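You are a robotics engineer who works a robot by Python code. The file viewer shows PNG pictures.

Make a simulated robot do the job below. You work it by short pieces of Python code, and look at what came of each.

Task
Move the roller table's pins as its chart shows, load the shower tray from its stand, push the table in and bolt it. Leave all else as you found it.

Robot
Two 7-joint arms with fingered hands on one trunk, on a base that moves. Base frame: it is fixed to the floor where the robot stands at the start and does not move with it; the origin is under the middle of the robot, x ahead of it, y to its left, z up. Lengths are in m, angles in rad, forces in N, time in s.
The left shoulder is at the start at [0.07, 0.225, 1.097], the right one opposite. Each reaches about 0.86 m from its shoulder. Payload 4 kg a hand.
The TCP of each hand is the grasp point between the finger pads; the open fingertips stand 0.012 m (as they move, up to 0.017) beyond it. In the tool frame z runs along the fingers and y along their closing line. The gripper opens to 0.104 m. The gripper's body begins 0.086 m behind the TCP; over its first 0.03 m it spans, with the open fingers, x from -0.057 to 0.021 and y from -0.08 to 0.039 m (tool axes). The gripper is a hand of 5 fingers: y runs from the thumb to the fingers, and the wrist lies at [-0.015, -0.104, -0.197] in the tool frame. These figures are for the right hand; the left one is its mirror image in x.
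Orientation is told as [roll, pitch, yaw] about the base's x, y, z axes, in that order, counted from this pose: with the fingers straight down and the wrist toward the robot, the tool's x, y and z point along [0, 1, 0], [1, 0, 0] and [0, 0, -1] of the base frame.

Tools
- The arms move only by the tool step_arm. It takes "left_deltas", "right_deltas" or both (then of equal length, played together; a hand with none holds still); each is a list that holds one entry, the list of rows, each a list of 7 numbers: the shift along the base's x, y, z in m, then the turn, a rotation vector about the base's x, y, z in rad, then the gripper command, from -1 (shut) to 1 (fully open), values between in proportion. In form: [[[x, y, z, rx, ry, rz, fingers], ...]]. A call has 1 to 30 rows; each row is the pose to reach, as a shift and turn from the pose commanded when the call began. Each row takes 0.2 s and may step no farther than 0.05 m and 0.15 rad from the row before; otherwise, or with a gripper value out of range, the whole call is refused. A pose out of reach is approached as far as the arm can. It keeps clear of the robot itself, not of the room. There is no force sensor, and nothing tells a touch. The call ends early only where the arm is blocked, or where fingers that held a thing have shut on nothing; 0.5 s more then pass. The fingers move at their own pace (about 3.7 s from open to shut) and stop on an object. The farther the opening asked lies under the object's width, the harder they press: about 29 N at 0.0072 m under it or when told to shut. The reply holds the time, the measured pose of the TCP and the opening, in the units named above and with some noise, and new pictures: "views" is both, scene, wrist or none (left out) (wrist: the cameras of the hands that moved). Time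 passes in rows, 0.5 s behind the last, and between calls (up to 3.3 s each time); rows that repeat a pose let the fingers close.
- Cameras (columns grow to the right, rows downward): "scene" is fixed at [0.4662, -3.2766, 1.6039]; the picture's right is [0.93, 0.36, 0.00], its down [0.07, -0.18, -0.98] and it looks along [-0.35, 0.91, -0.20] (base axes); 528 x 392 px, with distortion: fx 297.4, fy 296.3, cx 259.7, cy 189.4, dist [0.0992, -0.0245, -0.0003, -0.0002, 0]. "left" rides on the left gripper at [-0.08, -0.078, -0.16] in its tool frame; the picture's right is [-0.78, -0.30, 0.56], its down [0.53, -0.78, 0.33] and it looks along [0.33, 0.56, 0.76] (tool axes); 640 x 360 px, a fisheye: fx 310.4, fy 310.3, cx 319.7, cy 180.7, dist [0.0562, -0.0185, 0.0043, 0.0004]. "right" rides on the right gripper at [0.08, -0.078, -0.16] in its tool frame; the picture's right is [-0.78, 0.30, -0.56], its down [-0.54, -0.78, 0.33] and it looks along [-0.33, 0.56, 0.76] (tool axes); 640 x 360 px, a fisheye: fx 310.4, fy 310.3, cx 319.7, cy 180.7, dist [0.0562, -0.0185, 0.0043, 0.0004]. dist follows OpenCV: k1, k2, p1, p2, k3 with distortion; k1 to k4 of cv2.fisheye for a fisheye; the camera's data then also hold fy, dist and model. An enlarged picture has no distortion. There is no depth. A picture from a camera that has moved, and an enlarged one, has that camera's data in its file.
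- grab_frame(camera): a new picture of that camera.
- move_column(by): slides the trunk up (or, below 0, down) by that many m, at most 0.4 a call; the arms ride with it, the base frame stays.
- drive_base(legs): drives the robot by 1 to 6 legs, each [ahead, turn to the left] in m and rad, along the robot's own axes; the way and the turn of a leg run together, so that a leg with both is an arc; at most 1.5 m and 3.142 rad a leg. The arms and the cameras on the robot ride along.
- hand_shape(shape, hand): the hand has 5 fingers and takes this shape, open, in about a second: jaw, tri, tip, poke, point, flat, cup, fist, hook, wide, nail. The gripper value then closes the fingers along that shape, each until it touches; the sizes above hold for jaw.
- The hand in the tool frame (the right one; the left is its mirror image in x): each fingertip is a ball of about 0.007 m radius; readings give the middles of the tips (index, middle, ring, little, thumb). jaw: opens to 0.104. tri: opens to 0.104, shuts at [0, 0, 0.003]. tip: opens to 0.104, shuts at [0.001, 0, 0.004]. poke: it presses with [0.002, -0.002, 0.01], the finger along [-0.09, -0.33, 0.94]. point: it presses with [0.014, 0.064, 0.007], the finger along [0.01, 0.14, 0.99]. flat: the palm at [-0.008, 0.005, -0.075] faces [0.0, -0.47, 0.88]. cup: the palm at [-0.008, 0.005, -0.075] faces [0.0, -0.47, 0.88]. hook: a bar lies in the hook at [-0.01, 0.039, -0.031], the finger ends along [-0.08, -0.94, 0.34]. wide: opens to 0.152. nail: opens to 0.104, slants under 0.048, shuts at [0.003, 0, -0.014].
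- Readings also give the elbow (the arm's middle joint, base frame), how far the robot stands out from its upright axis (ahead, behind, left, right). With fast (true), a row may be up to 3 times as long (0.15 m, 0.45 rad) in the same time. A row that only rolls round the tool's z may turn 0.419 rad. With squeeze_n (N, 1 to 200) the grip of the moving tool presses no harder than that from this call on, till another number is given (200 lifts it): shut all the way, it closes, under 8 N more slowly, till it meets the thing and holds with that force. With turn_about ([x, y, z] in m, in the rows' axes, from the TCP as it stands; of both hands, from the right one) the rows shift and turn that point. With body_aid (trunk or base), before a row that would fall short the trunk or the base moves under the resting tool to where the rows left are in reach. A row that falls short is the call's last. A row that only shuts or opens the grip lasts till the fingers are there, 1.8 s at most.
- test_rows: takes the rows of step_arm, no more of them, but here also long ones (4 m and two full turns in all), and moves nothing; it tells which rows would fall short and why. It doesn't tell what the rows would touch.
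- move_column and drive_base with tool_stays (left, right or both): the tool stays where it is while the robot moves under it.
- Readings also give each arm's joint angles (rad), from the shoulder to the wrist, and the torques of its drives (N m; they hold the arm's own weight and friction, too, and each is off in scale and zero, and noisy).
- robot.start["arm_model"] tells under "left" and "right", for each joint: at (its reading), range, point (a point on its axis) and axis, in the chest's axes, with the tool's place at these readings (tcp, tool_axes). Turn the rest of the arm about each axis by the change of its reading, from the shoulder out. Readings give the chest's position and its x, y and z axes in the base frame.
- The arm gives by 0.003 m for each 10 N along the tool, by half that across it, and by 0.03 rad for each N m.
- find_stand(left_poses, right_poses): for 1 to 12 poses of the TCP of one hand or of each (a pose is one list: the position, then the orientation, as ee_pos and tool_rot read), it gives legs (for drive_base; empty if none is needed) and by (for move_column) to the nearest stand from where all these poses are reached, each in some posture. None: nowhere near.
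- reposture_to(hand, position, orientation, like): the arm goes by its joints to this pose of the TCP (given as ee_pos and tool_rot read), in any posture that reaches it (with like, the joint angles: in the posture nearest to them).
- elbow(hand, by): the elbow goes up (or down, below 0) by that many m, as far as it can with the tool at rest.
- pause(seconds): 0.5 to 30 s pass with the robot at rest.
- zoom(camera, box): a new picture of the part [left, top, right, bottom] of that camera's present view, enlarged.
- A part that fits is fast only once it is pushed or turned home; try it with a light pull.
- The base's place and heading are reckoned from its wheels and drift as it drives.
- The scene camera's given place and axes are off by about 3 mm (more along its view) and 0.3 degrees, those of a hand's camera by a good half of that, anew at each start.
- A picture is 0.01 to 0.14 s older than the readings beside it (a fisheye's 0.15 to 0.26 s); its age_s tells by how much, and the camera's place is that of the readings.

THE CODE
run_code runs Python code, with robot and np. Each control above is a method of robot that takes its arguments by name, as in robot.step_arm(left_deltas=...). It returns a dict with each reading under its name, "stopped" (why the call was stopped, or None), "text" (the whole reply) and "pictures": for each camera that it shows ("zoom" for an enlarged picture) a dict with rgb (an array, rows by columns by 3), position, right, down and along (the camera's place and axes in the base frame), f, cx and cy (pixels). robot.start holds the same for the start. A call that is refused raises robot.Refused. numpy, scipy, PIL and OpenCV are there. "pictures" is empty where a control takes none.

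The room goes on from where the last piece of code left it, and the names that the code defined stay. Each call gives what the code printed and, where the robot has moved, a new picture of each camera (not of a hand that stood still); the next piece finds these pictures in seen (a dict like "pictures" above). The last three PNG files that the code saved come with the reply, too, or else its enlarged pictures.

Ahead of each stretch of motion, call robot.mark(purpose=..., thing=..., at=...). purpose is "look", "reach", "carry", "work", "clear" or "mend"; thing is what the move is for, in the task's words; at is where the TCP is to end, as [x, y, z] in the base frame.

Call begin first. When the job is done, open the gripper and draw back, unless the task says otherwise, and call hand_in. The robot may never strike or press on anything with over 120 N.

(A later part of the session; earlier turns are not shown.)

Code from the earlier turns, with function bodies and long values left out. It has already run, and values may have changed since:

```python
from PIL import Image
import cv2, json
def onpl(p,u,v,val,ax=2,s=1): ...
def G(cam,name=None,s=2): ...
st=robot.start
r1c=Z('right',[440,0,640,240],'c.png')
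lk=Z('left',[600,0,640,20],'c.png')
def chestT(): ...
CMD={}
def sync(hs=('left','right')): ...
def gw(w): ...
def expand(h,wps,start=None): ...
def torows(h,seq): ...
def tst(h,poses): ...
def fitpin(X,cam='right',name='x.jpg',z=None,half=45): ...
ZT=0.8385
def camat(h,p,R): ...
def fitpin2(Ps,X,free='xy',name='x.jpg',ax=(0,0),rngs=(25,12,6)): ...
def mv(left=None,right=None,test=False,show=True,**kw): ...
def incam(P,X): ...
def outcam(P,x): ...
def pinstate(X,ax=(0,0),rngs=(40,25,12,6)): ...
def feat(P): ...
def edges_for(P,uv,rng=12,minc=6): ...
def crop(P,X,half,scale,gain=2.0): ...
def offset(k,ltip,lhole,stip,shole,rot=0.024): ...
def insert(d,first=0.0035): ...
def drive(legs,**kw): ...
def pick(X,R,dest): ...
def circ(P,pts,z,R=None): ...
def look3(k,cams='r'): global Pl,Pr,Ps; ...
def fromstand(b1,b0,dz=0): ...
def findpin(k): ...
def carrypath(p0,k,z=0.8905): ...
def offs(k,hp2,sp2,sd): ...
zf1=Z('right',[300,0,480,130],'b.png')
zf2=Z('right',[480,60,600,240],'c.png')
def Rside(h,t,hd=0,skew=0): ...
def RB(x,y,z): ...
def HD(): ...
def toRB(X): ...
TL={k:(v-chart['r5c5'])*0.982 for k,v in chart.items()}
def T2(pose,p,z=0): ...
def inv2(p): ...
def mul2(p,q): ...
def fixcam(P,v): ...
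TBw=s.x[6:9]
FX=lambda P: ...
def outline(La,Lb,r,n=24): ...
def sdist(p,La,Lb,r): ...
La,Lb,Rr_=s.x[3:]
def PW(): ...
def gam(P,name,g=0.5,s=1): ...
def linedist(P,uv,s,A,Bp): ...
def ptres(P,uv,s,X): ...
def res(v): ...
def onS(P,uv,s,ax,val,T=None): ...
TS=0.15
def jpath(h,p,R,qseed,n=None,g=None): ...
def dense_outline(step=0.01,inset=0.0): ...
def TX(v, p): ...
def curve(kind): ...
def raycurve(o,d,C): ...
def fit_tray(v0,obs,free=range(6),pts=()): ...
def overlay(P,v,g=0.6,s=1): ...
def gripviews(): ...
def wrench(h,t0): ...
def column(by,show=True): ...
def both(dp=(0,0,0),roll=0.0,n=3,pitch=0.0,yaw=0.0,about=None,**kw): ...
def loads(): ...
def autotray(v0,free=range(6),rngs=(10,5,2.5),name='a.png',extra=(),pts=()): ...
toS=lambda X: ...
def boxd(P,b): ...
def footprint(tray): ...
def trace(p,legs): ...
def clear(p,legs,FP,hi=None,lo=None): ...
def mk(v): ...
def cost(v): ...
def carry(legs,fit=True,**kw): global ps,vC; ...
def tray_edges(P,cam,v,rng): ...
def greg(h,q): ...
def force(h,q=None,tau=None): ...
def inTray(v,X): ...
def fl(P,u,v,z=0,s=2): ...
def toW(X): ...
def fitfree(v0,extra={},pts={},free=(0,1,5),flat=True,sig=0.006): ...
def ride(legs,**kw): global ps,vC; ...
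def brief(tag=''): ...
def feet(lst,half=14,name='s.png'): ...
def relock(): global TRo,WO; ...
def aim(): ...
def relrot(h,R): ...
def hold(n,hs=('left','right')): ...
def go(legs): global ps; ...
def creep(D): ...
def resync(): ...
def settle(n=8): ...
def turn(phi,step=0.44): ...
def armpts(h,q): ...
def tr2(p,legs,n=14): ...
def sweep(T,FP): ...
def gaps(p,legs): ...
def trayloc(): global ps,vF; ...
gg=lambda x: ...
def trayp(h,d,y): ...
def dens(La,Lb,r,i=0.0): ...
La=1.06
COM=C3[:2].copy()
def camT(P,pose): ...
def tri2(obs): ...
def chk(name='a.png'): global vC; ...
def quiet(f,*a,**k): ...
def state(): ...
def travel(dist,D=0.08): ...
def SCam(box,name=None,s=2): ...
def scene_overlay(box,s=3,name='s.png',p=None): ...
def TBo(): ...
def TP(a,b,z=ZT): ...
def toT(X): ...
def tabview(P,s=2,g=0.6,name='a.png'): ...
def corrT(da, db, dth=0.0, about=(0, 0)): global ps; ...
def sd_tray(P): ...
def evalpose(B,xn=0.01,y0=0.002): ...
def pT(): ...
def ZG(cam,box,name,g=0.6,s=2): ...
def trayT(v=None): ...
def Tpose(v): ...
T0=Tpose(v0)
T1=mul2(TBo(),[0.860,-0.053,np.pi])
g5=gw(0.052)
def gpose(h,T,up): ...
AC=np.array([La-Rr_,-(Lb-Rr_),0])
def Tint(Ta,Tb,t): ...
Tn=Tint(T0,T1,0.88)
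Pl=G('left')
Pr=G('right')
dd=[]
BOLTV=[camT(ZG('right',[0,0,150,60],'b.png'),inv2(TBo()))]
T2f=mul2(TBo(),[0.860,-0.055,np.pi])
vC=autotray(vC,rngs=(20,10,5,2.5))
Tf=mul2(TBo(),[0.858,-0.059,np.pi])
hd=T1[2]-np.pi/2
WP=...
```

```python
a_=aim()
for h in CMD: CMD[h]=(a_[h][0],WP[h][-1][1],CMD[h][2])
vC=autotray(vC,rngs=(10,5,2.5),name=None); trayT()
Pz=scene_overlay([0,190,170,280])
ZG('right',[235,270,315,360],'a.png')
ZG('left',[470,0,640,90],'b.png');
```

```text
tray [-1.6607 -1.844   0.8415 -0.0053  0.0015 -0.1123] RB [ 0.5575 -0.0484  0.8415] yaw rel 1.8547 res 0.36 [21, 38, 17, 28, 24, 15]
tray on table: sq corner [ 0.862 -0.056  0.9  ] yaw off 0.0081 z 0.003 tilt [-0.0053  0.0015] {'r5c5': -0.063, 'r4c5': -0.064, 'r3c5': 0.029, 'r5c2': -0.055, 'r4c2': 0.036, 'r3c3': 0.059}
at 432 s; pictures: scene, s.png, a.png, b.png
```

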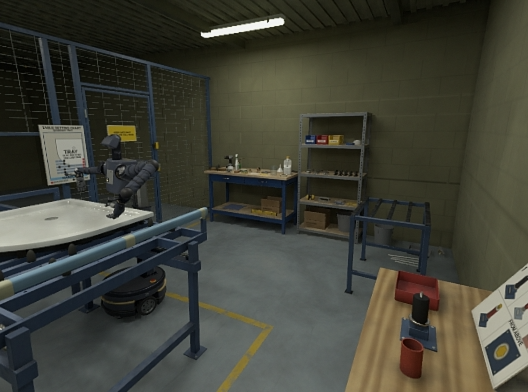

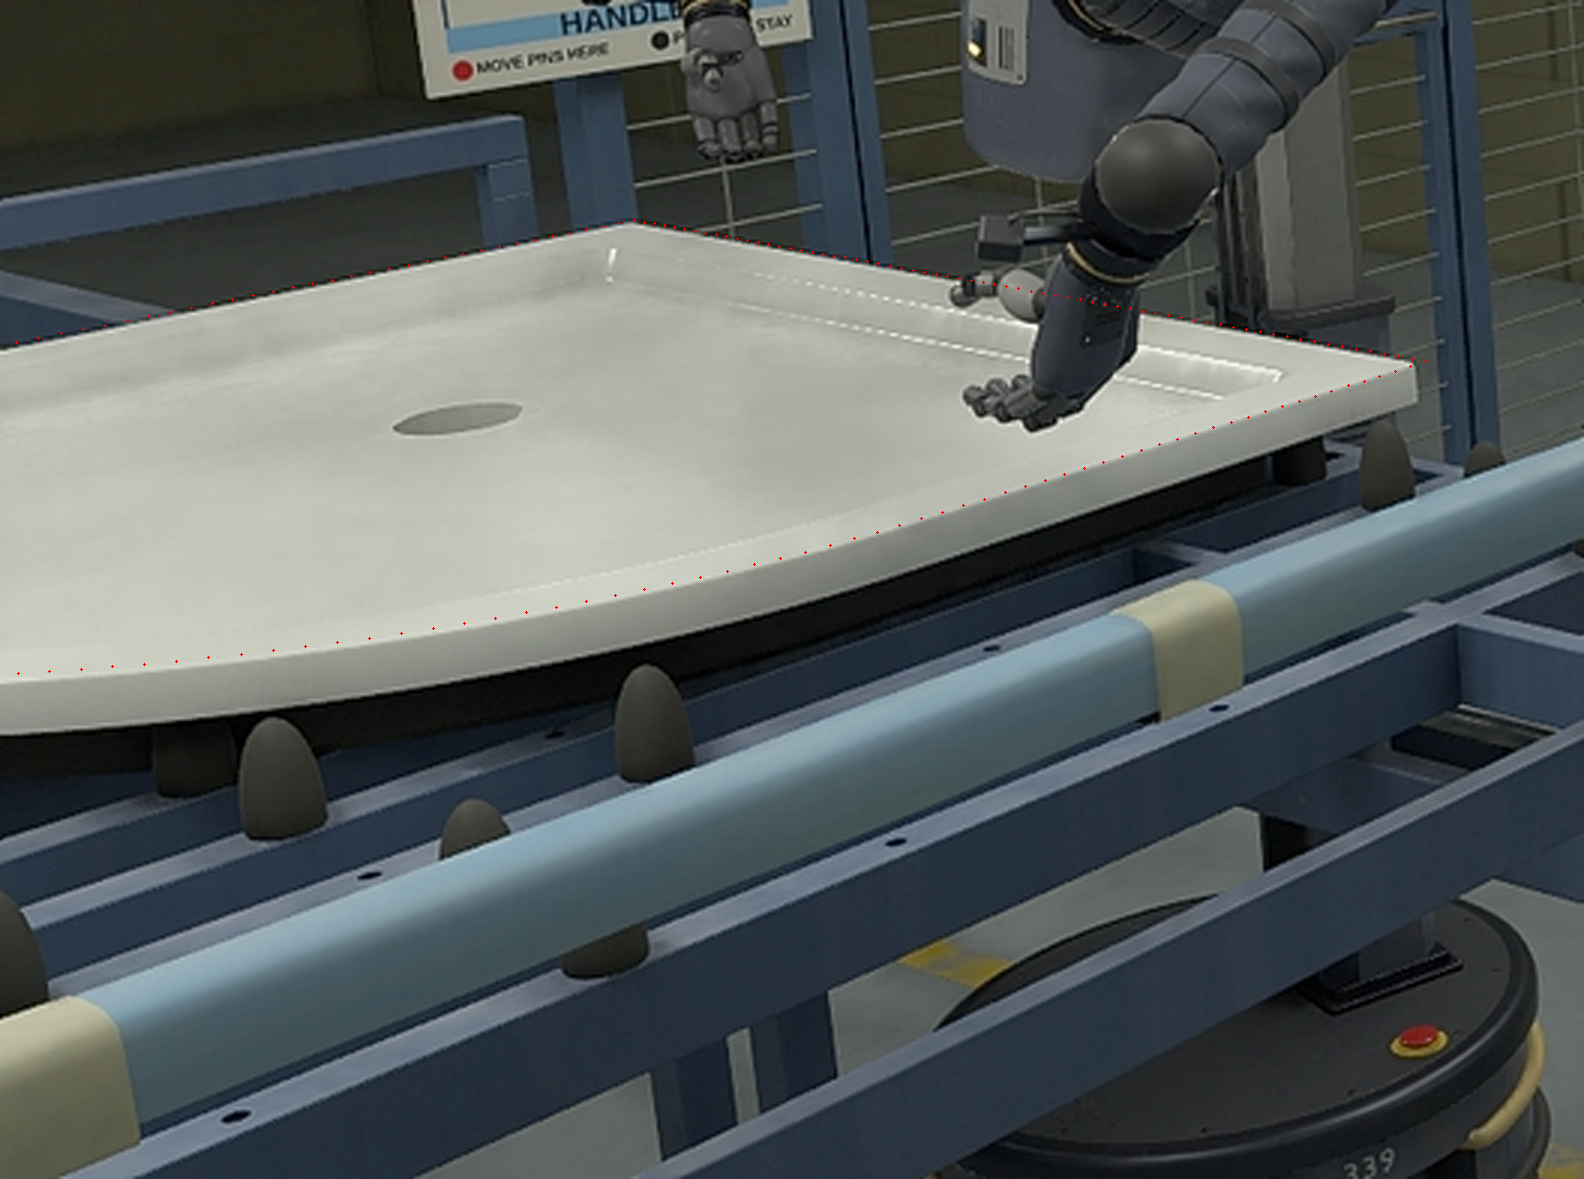

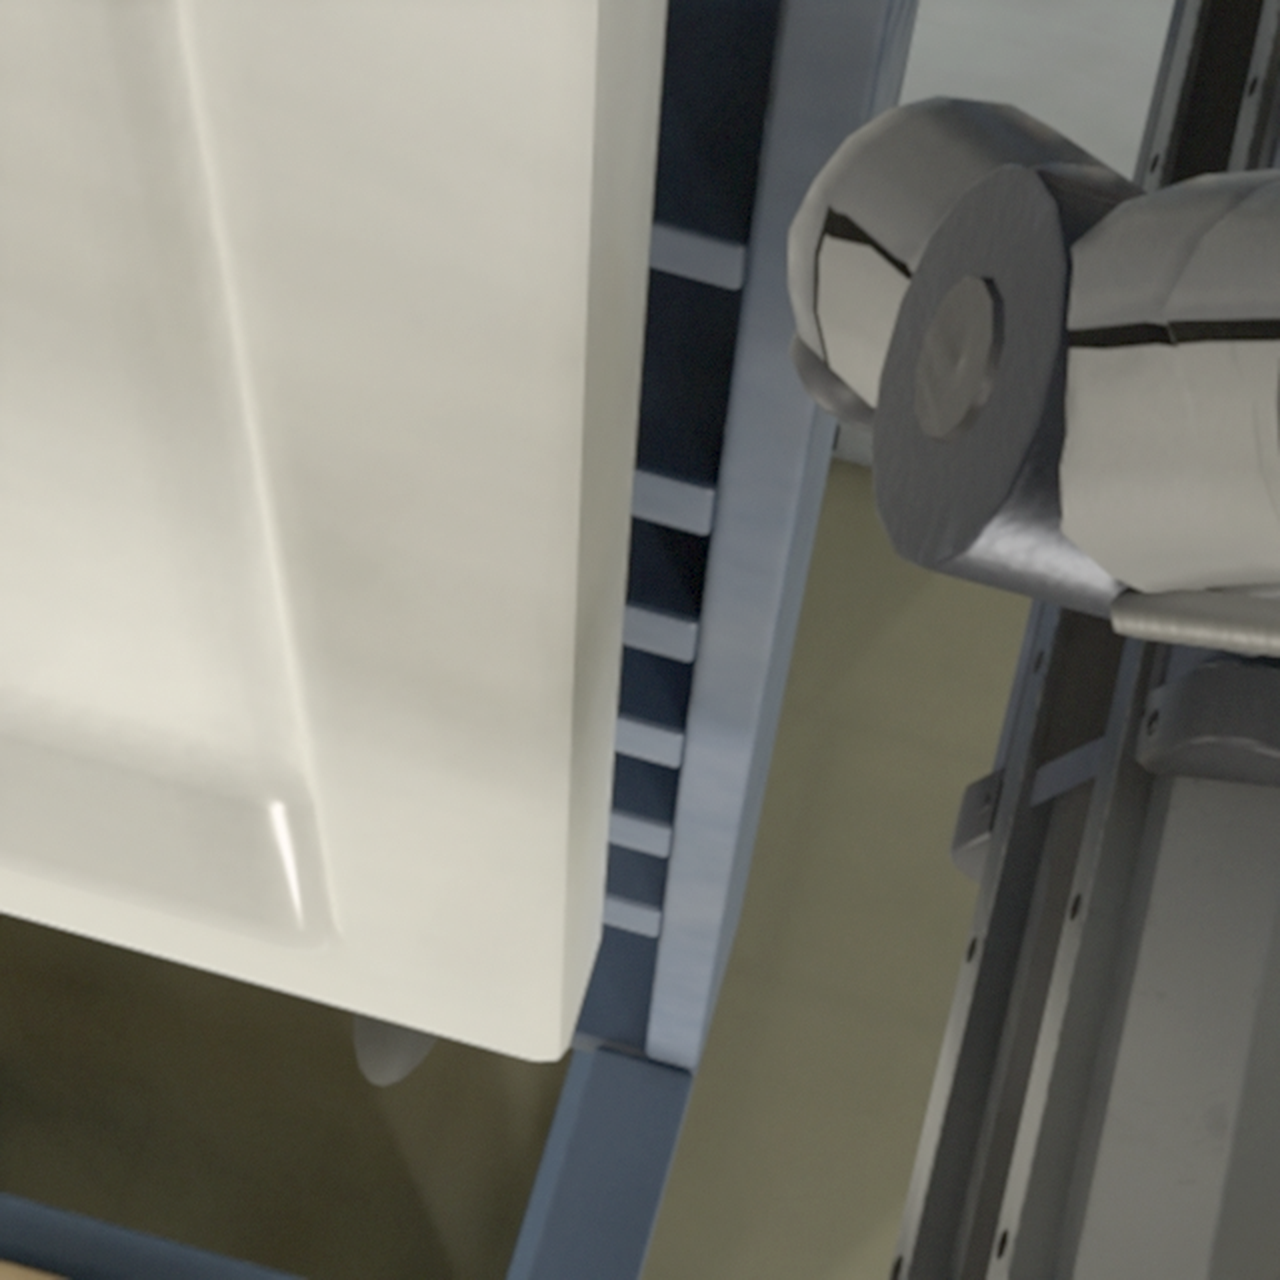

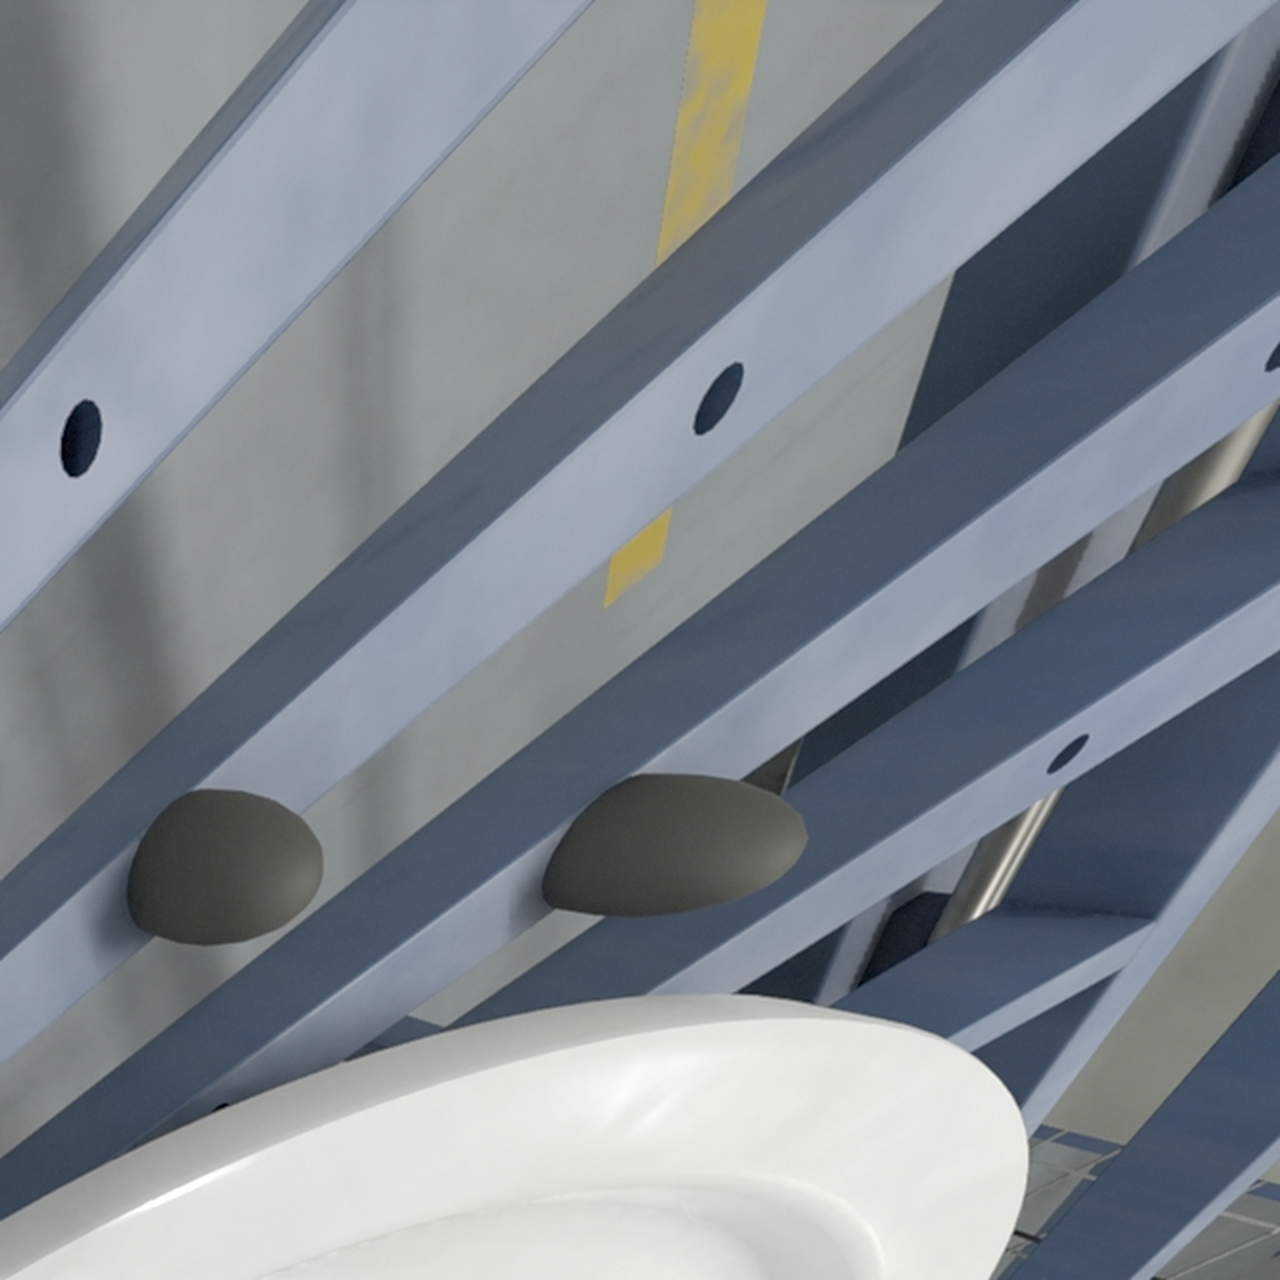

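```python
B0=BOLTV[0]; print(B0['position'])
for n_,uv in dict(cab1=(500,746),cab2=(78,63),legB=(975,900),legA=(1030,1055),legC=(543,99),yellow=(780,1085)).items(): print(n_,onpl(B0,*uv,0.0,s=2))
for a in (0.5,0.55,0.6,0.65,0.7): print('knob',onpl(B0,642,992,a,ax=0,s=2))
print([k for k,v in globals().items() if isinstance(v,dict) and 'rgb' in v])
import os; print(sorted(os.listdir('.')))
print(pT(),st['left_joint angles'],st['right_joint angles'],toRB(CMD['left'][0]),toRB(CMD['right'][0]))
```

```text
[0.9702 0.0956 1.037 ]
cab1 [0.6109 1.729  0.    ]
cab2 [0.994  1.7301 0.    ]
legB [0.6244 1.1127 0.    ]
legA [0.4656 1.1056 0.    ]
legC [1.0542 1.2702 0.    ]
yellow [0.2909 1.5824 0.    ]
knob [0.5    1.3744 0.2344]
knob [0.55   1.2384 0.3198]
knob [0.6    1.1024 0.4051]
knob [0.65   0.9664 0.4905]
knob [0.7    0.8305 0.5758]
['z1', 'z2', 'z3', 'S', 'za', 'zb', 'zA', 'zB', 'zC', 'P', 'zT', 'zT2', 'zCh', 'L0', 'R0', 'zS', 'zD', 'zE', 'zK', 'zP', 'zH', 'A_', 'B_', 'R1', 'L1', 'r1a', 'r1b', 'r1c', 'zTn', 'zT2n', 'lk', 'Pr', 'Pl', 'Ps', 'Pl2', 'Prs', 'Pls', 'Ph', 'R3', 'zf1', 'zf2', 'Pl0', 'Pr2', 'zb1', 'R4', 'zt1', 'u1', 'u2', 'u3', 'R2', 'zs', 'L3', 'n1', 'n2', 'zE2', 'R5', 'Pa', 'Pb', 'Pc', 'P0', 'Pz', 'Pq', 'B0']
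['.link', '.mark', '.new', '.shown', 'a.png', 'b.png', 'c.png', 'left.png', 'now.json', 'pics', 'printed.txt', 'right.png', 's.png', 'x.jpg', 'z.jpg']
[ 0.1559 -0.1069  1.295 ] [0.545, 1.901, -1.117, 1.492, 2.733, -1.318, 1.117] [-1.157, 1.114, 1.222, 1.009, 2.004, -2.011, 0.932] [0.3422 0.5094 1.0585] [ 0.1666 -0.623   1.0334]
at 432 s; pictures: none, as the robot has not moved
```

```python
def tile(names,name,cols=3,g=0.7):
    ims=[]
    for k in names:
        a=np.asarray(globals()[k]['rgb']); a=(255*(a/255.)**g).astype(np.uint8); im=np.zeros((640,640,3),np.uint8); im[:a.shape[0],:a.shape[1]]=a; cv2.putText(im,k,(10,30),0,1,(0,255,0),2); ims.append(im)
    while len(ims)%cols: ims.append(np.zeros((640,640,3),np.uint8))
    Image.fromarray(np.vstack([np.hstack(ims[i:i+cols]) for i in range(0,len(ims),cols)])).save(name)
tile(['zb1','zt1','u1','u2','u3','zf1'],'a.png'); tile(['zf2','n1','n2','zs','R3','L3'],'b.png')
```

```text
at 432 s; pictures: a.png, b.png
```

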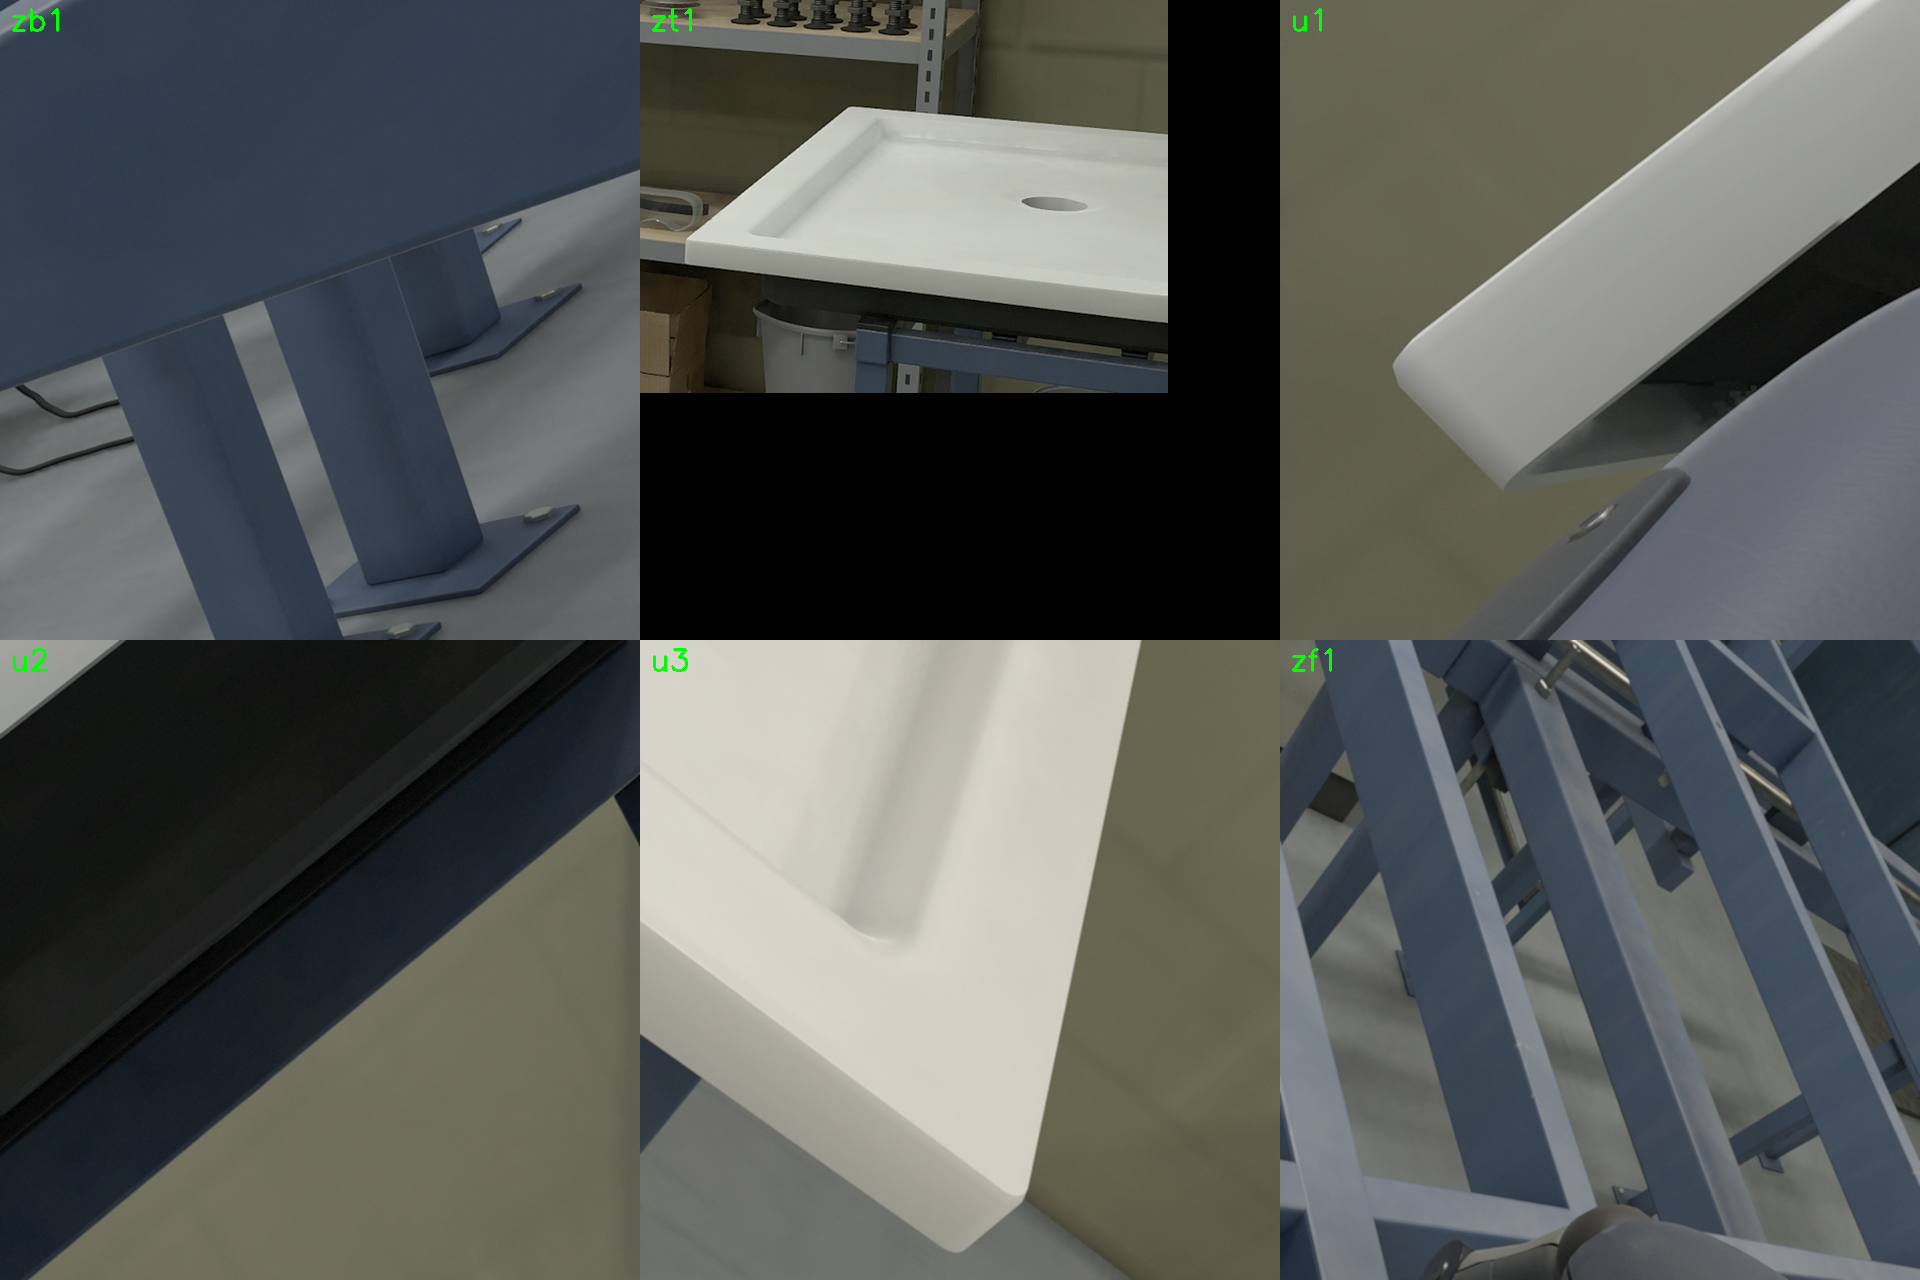

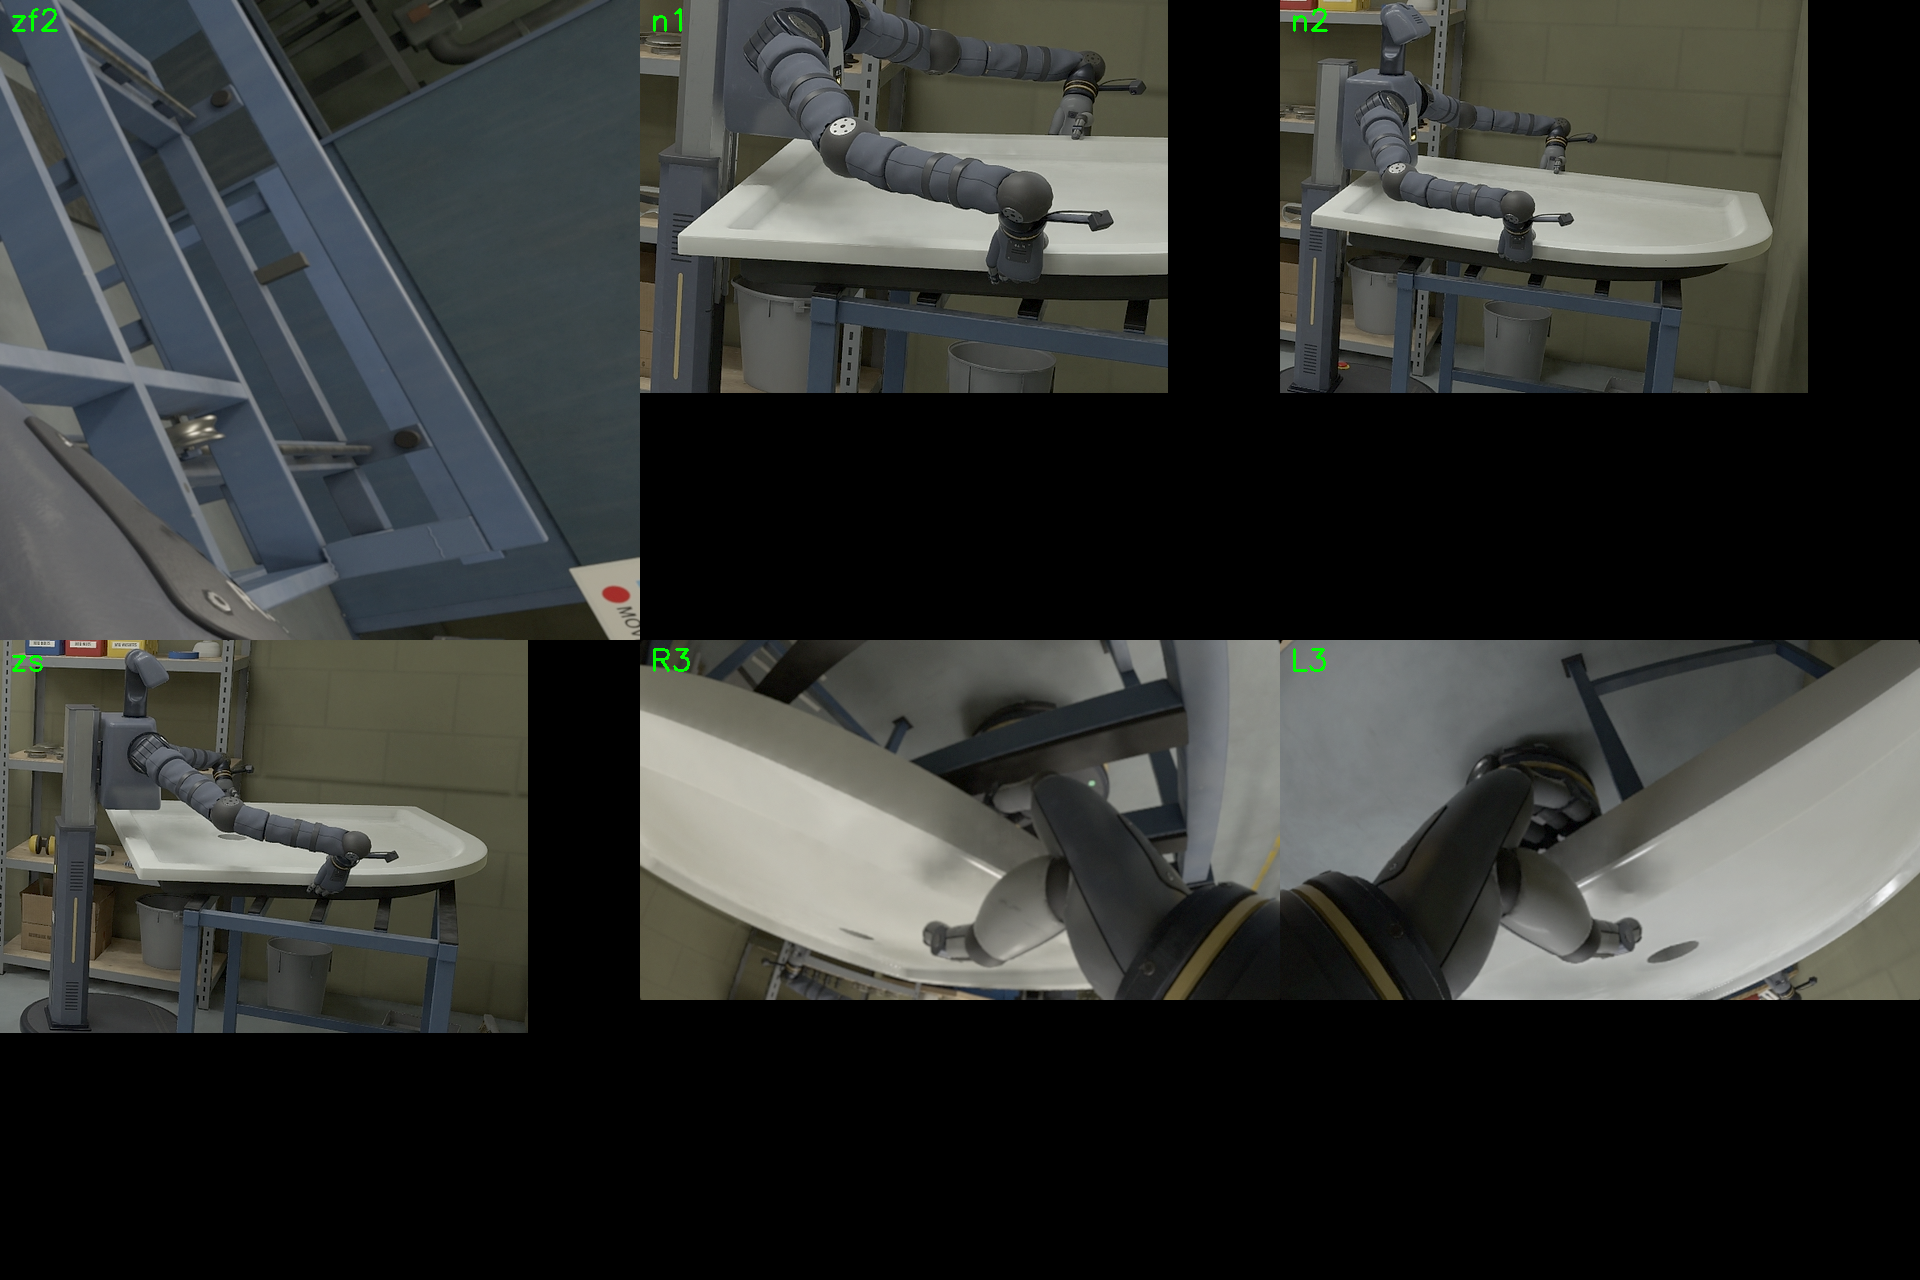

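```python
a=np.asarray(zf1['rgb'])[0:360,60:460]; Image.fromarray((255*(a/255.)**0.6).astype(np.uint8)).resize((1400,1260),Image.LANCZOS).rotate(35,Image.BICUBIC).save('a.png')
print(zf1['position'],T2(inv2(TBw),zf1['position'][:2]))
tile(['R1','L1','r1a','r1b','r1c','lk'],'b.png'); tile(['Prs','Pls','Ph','Pl0','Pr2','R4'],'c.png')
```

```text
[-1.0895 -1.4386  1.1012] [-0.2845 -0.0335  0.    ]
at 432 s; pictures: a.png, b.png, c.png
```

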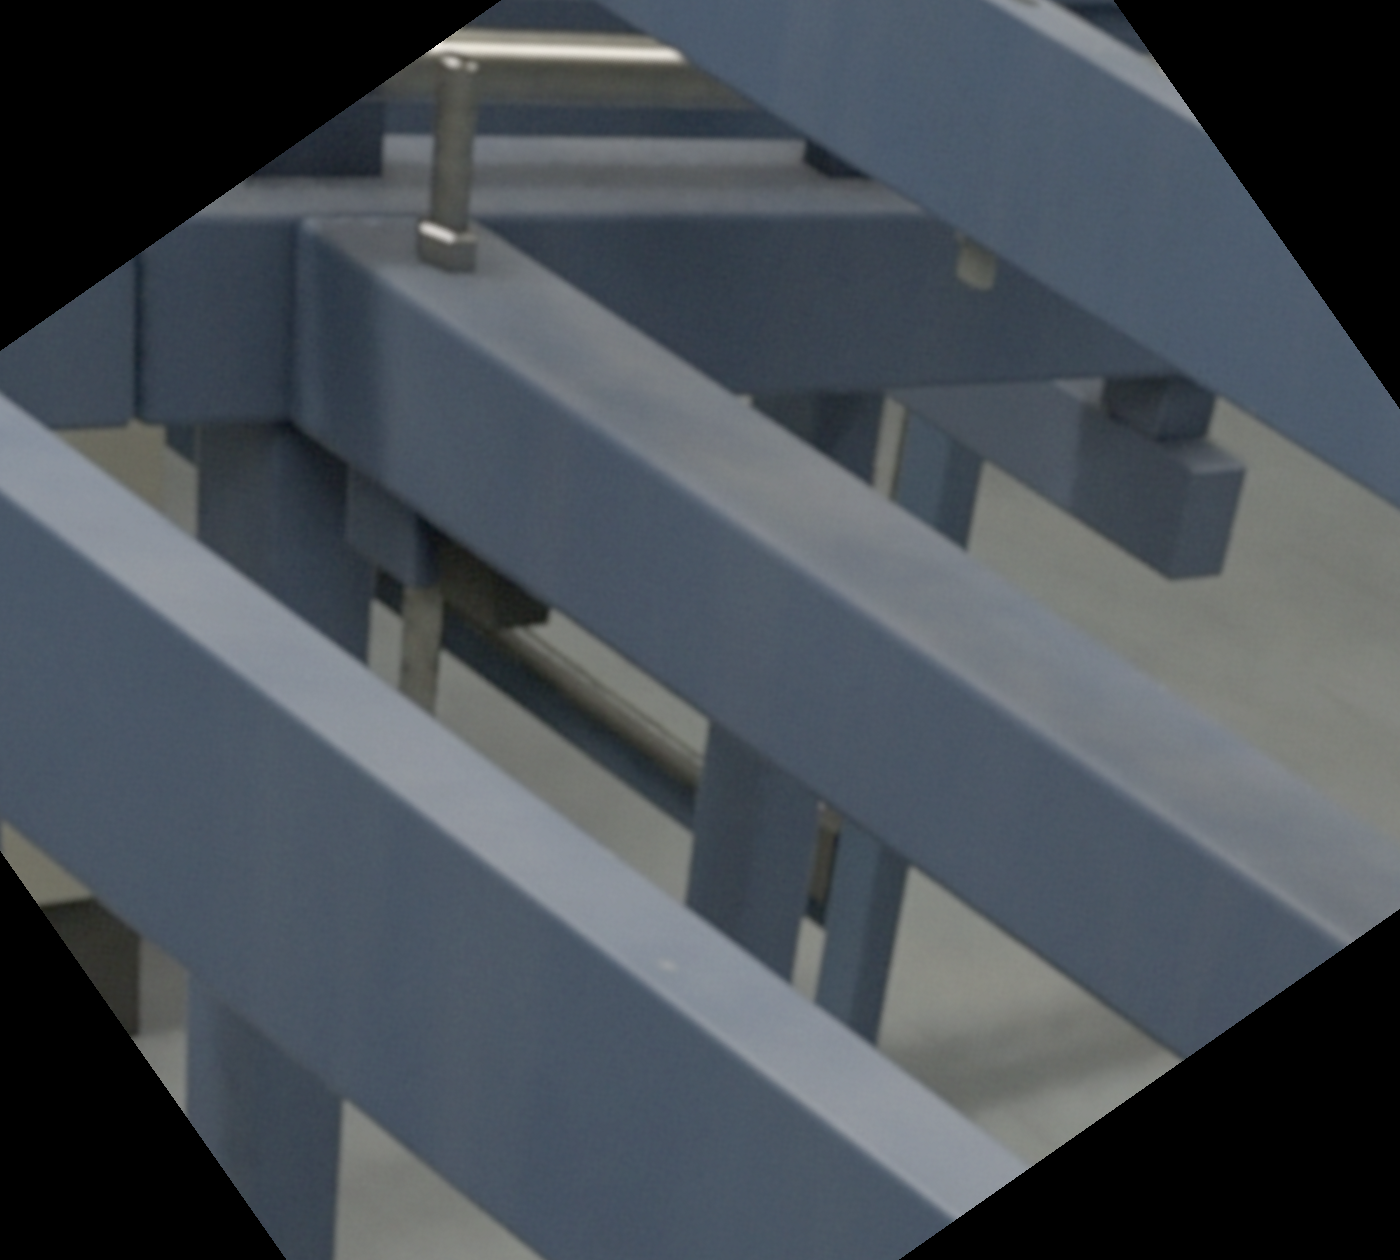

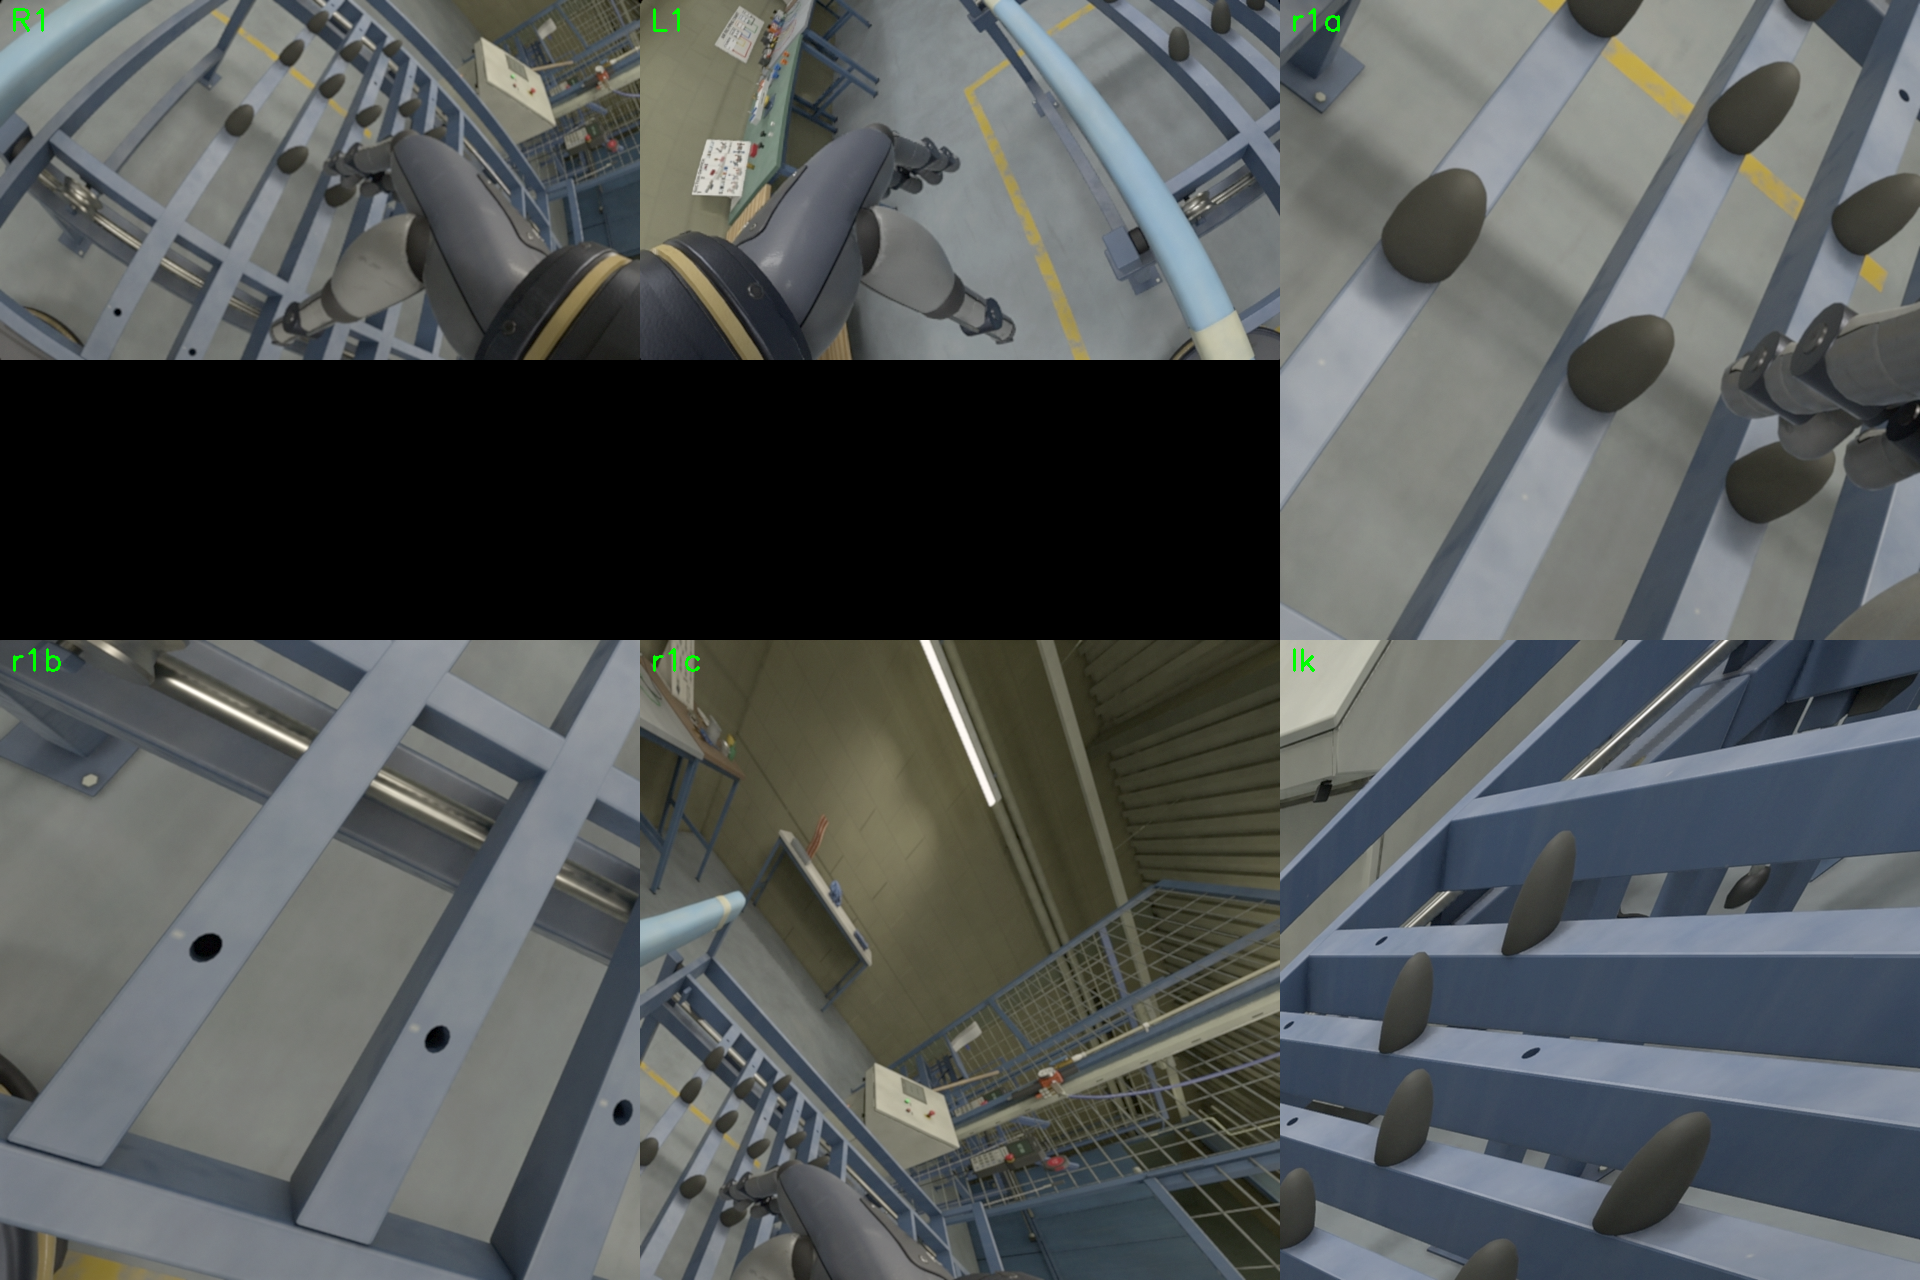

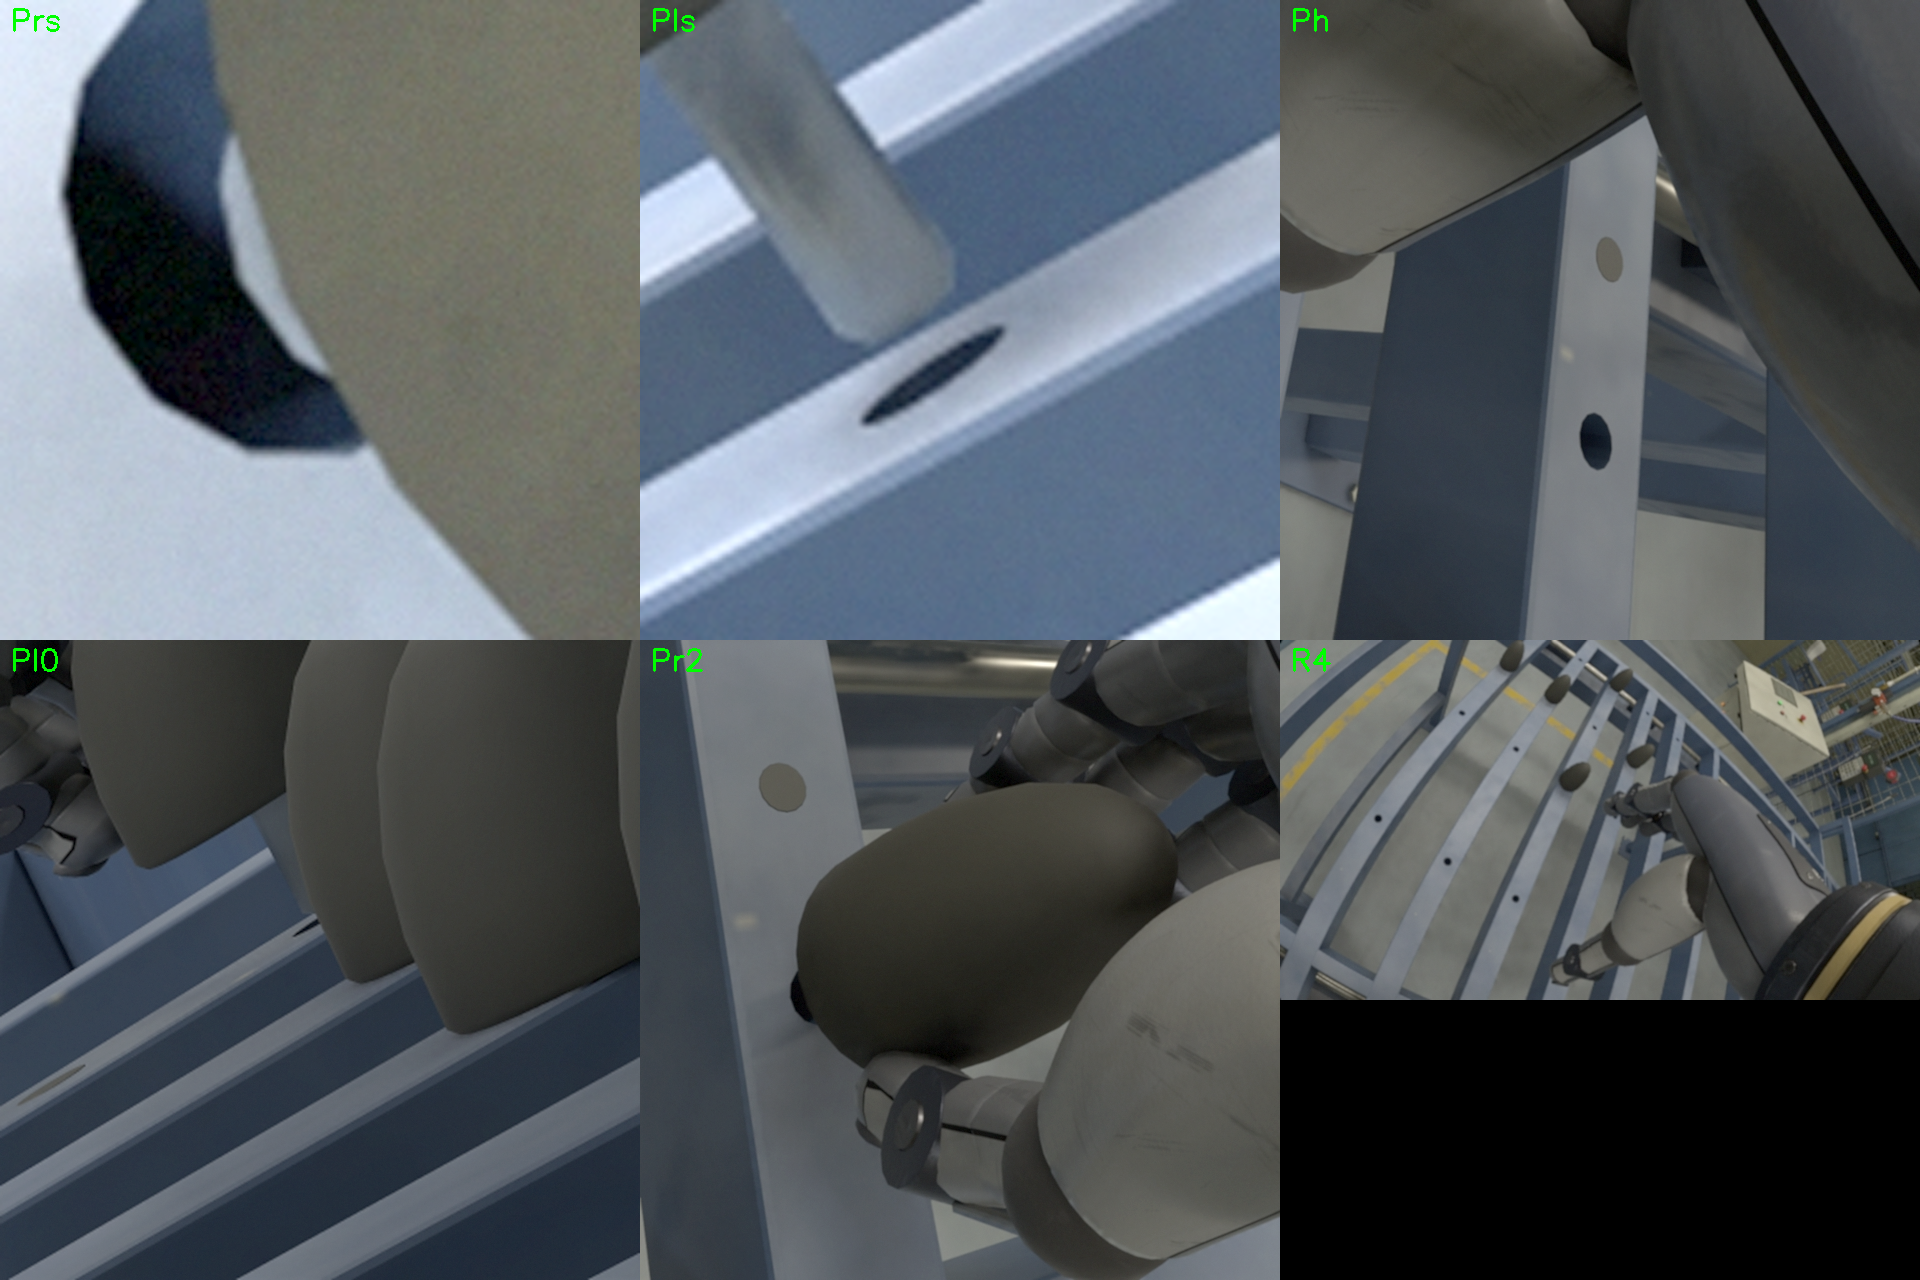

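```python
LK=camT(lk,inv2(TBw)); ZF=camT(zf1,inv2(TBw)); ZF2=camT(zf2,inv2(TBw))
print('knob',tri2([(LK,(466,246),1),(B0,(642,992),2)]))
for n_,uv in dict(top=(295,4),collar=(264,50),rod=(189,138),other=(384,141)).items(): print(n_,[onpl(ZF,*uv,a,ax=0).round(3) for a in (0.63,0.66,1.0)])
for n_,uv in dict(stopL=(221,98),stopR=(405,440),flag=(300,260)).items(): print(n_,onpl(ZF2,*uv,0.81).round(3),onpl(ZF2,*uv,1.11 if n_=='stopL' else 0.12 if n_=='stopR' else 0.615,ax=1).round(3))
a=np.asarray(lk['rgb'])[0:330,280:640]; Image.fromarray((255*(a/255.)**0.5).astype(np.uint8)).resize((1260,1155),Image.LANCZOS).save('a.png')
R1c=camT(r1c,inv2(TBw)); Image.fromarray((255*(np.asarray(r1c['rgb'])/255.)**0.6).astype(np.uint8)).resize((1280,1280),Image.LANCZOS).save('b.png')
for uv in ((15,252),(58,240),(186,370),(106,263)): print(onpl(R1c,*uv,0.0))
```

```text
knob (array([0.606 , 1.0855, 0.415 ]), np.float64(0.0006))
top [array([0.63 , 1.145, 0.726]), array([0.66 , 1.184, 0.714]), array([1.   , 1.622, 0.575])]
collar [array([0.63 , 1.136, 0.668]), array([0.66 , 1.174, 0.653]), array([1.   , 1.609, 0.492])]
rod [array([0.63 , 1.143, 0.519]), array([0.66 , 1.182, 0.5  ]), array([1.   , 1.619, 0.284])]
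other [array([0.63 , 0.861, 0.764]), array([0.66 , 0.89 , 0.753]), array([1.   , 1.223, 0.627])]
stopL [2.279 1.141 0.81 ] [2.212 1.11  0.818]
stopR [2.24  0.167 0.81 ] [1.647 0.12  0.878]
flag [2.149 0.617 0.81 ] [2.14  0.615 0.811]
[-2.0006  3.638   0.    ]
[-2.0839  4.93    0.    ]
[0.3446 5.8655 0.    ]
[-1.6681  6.0501  0.    ]
at 432 s; pictures: a.png, b.png
```

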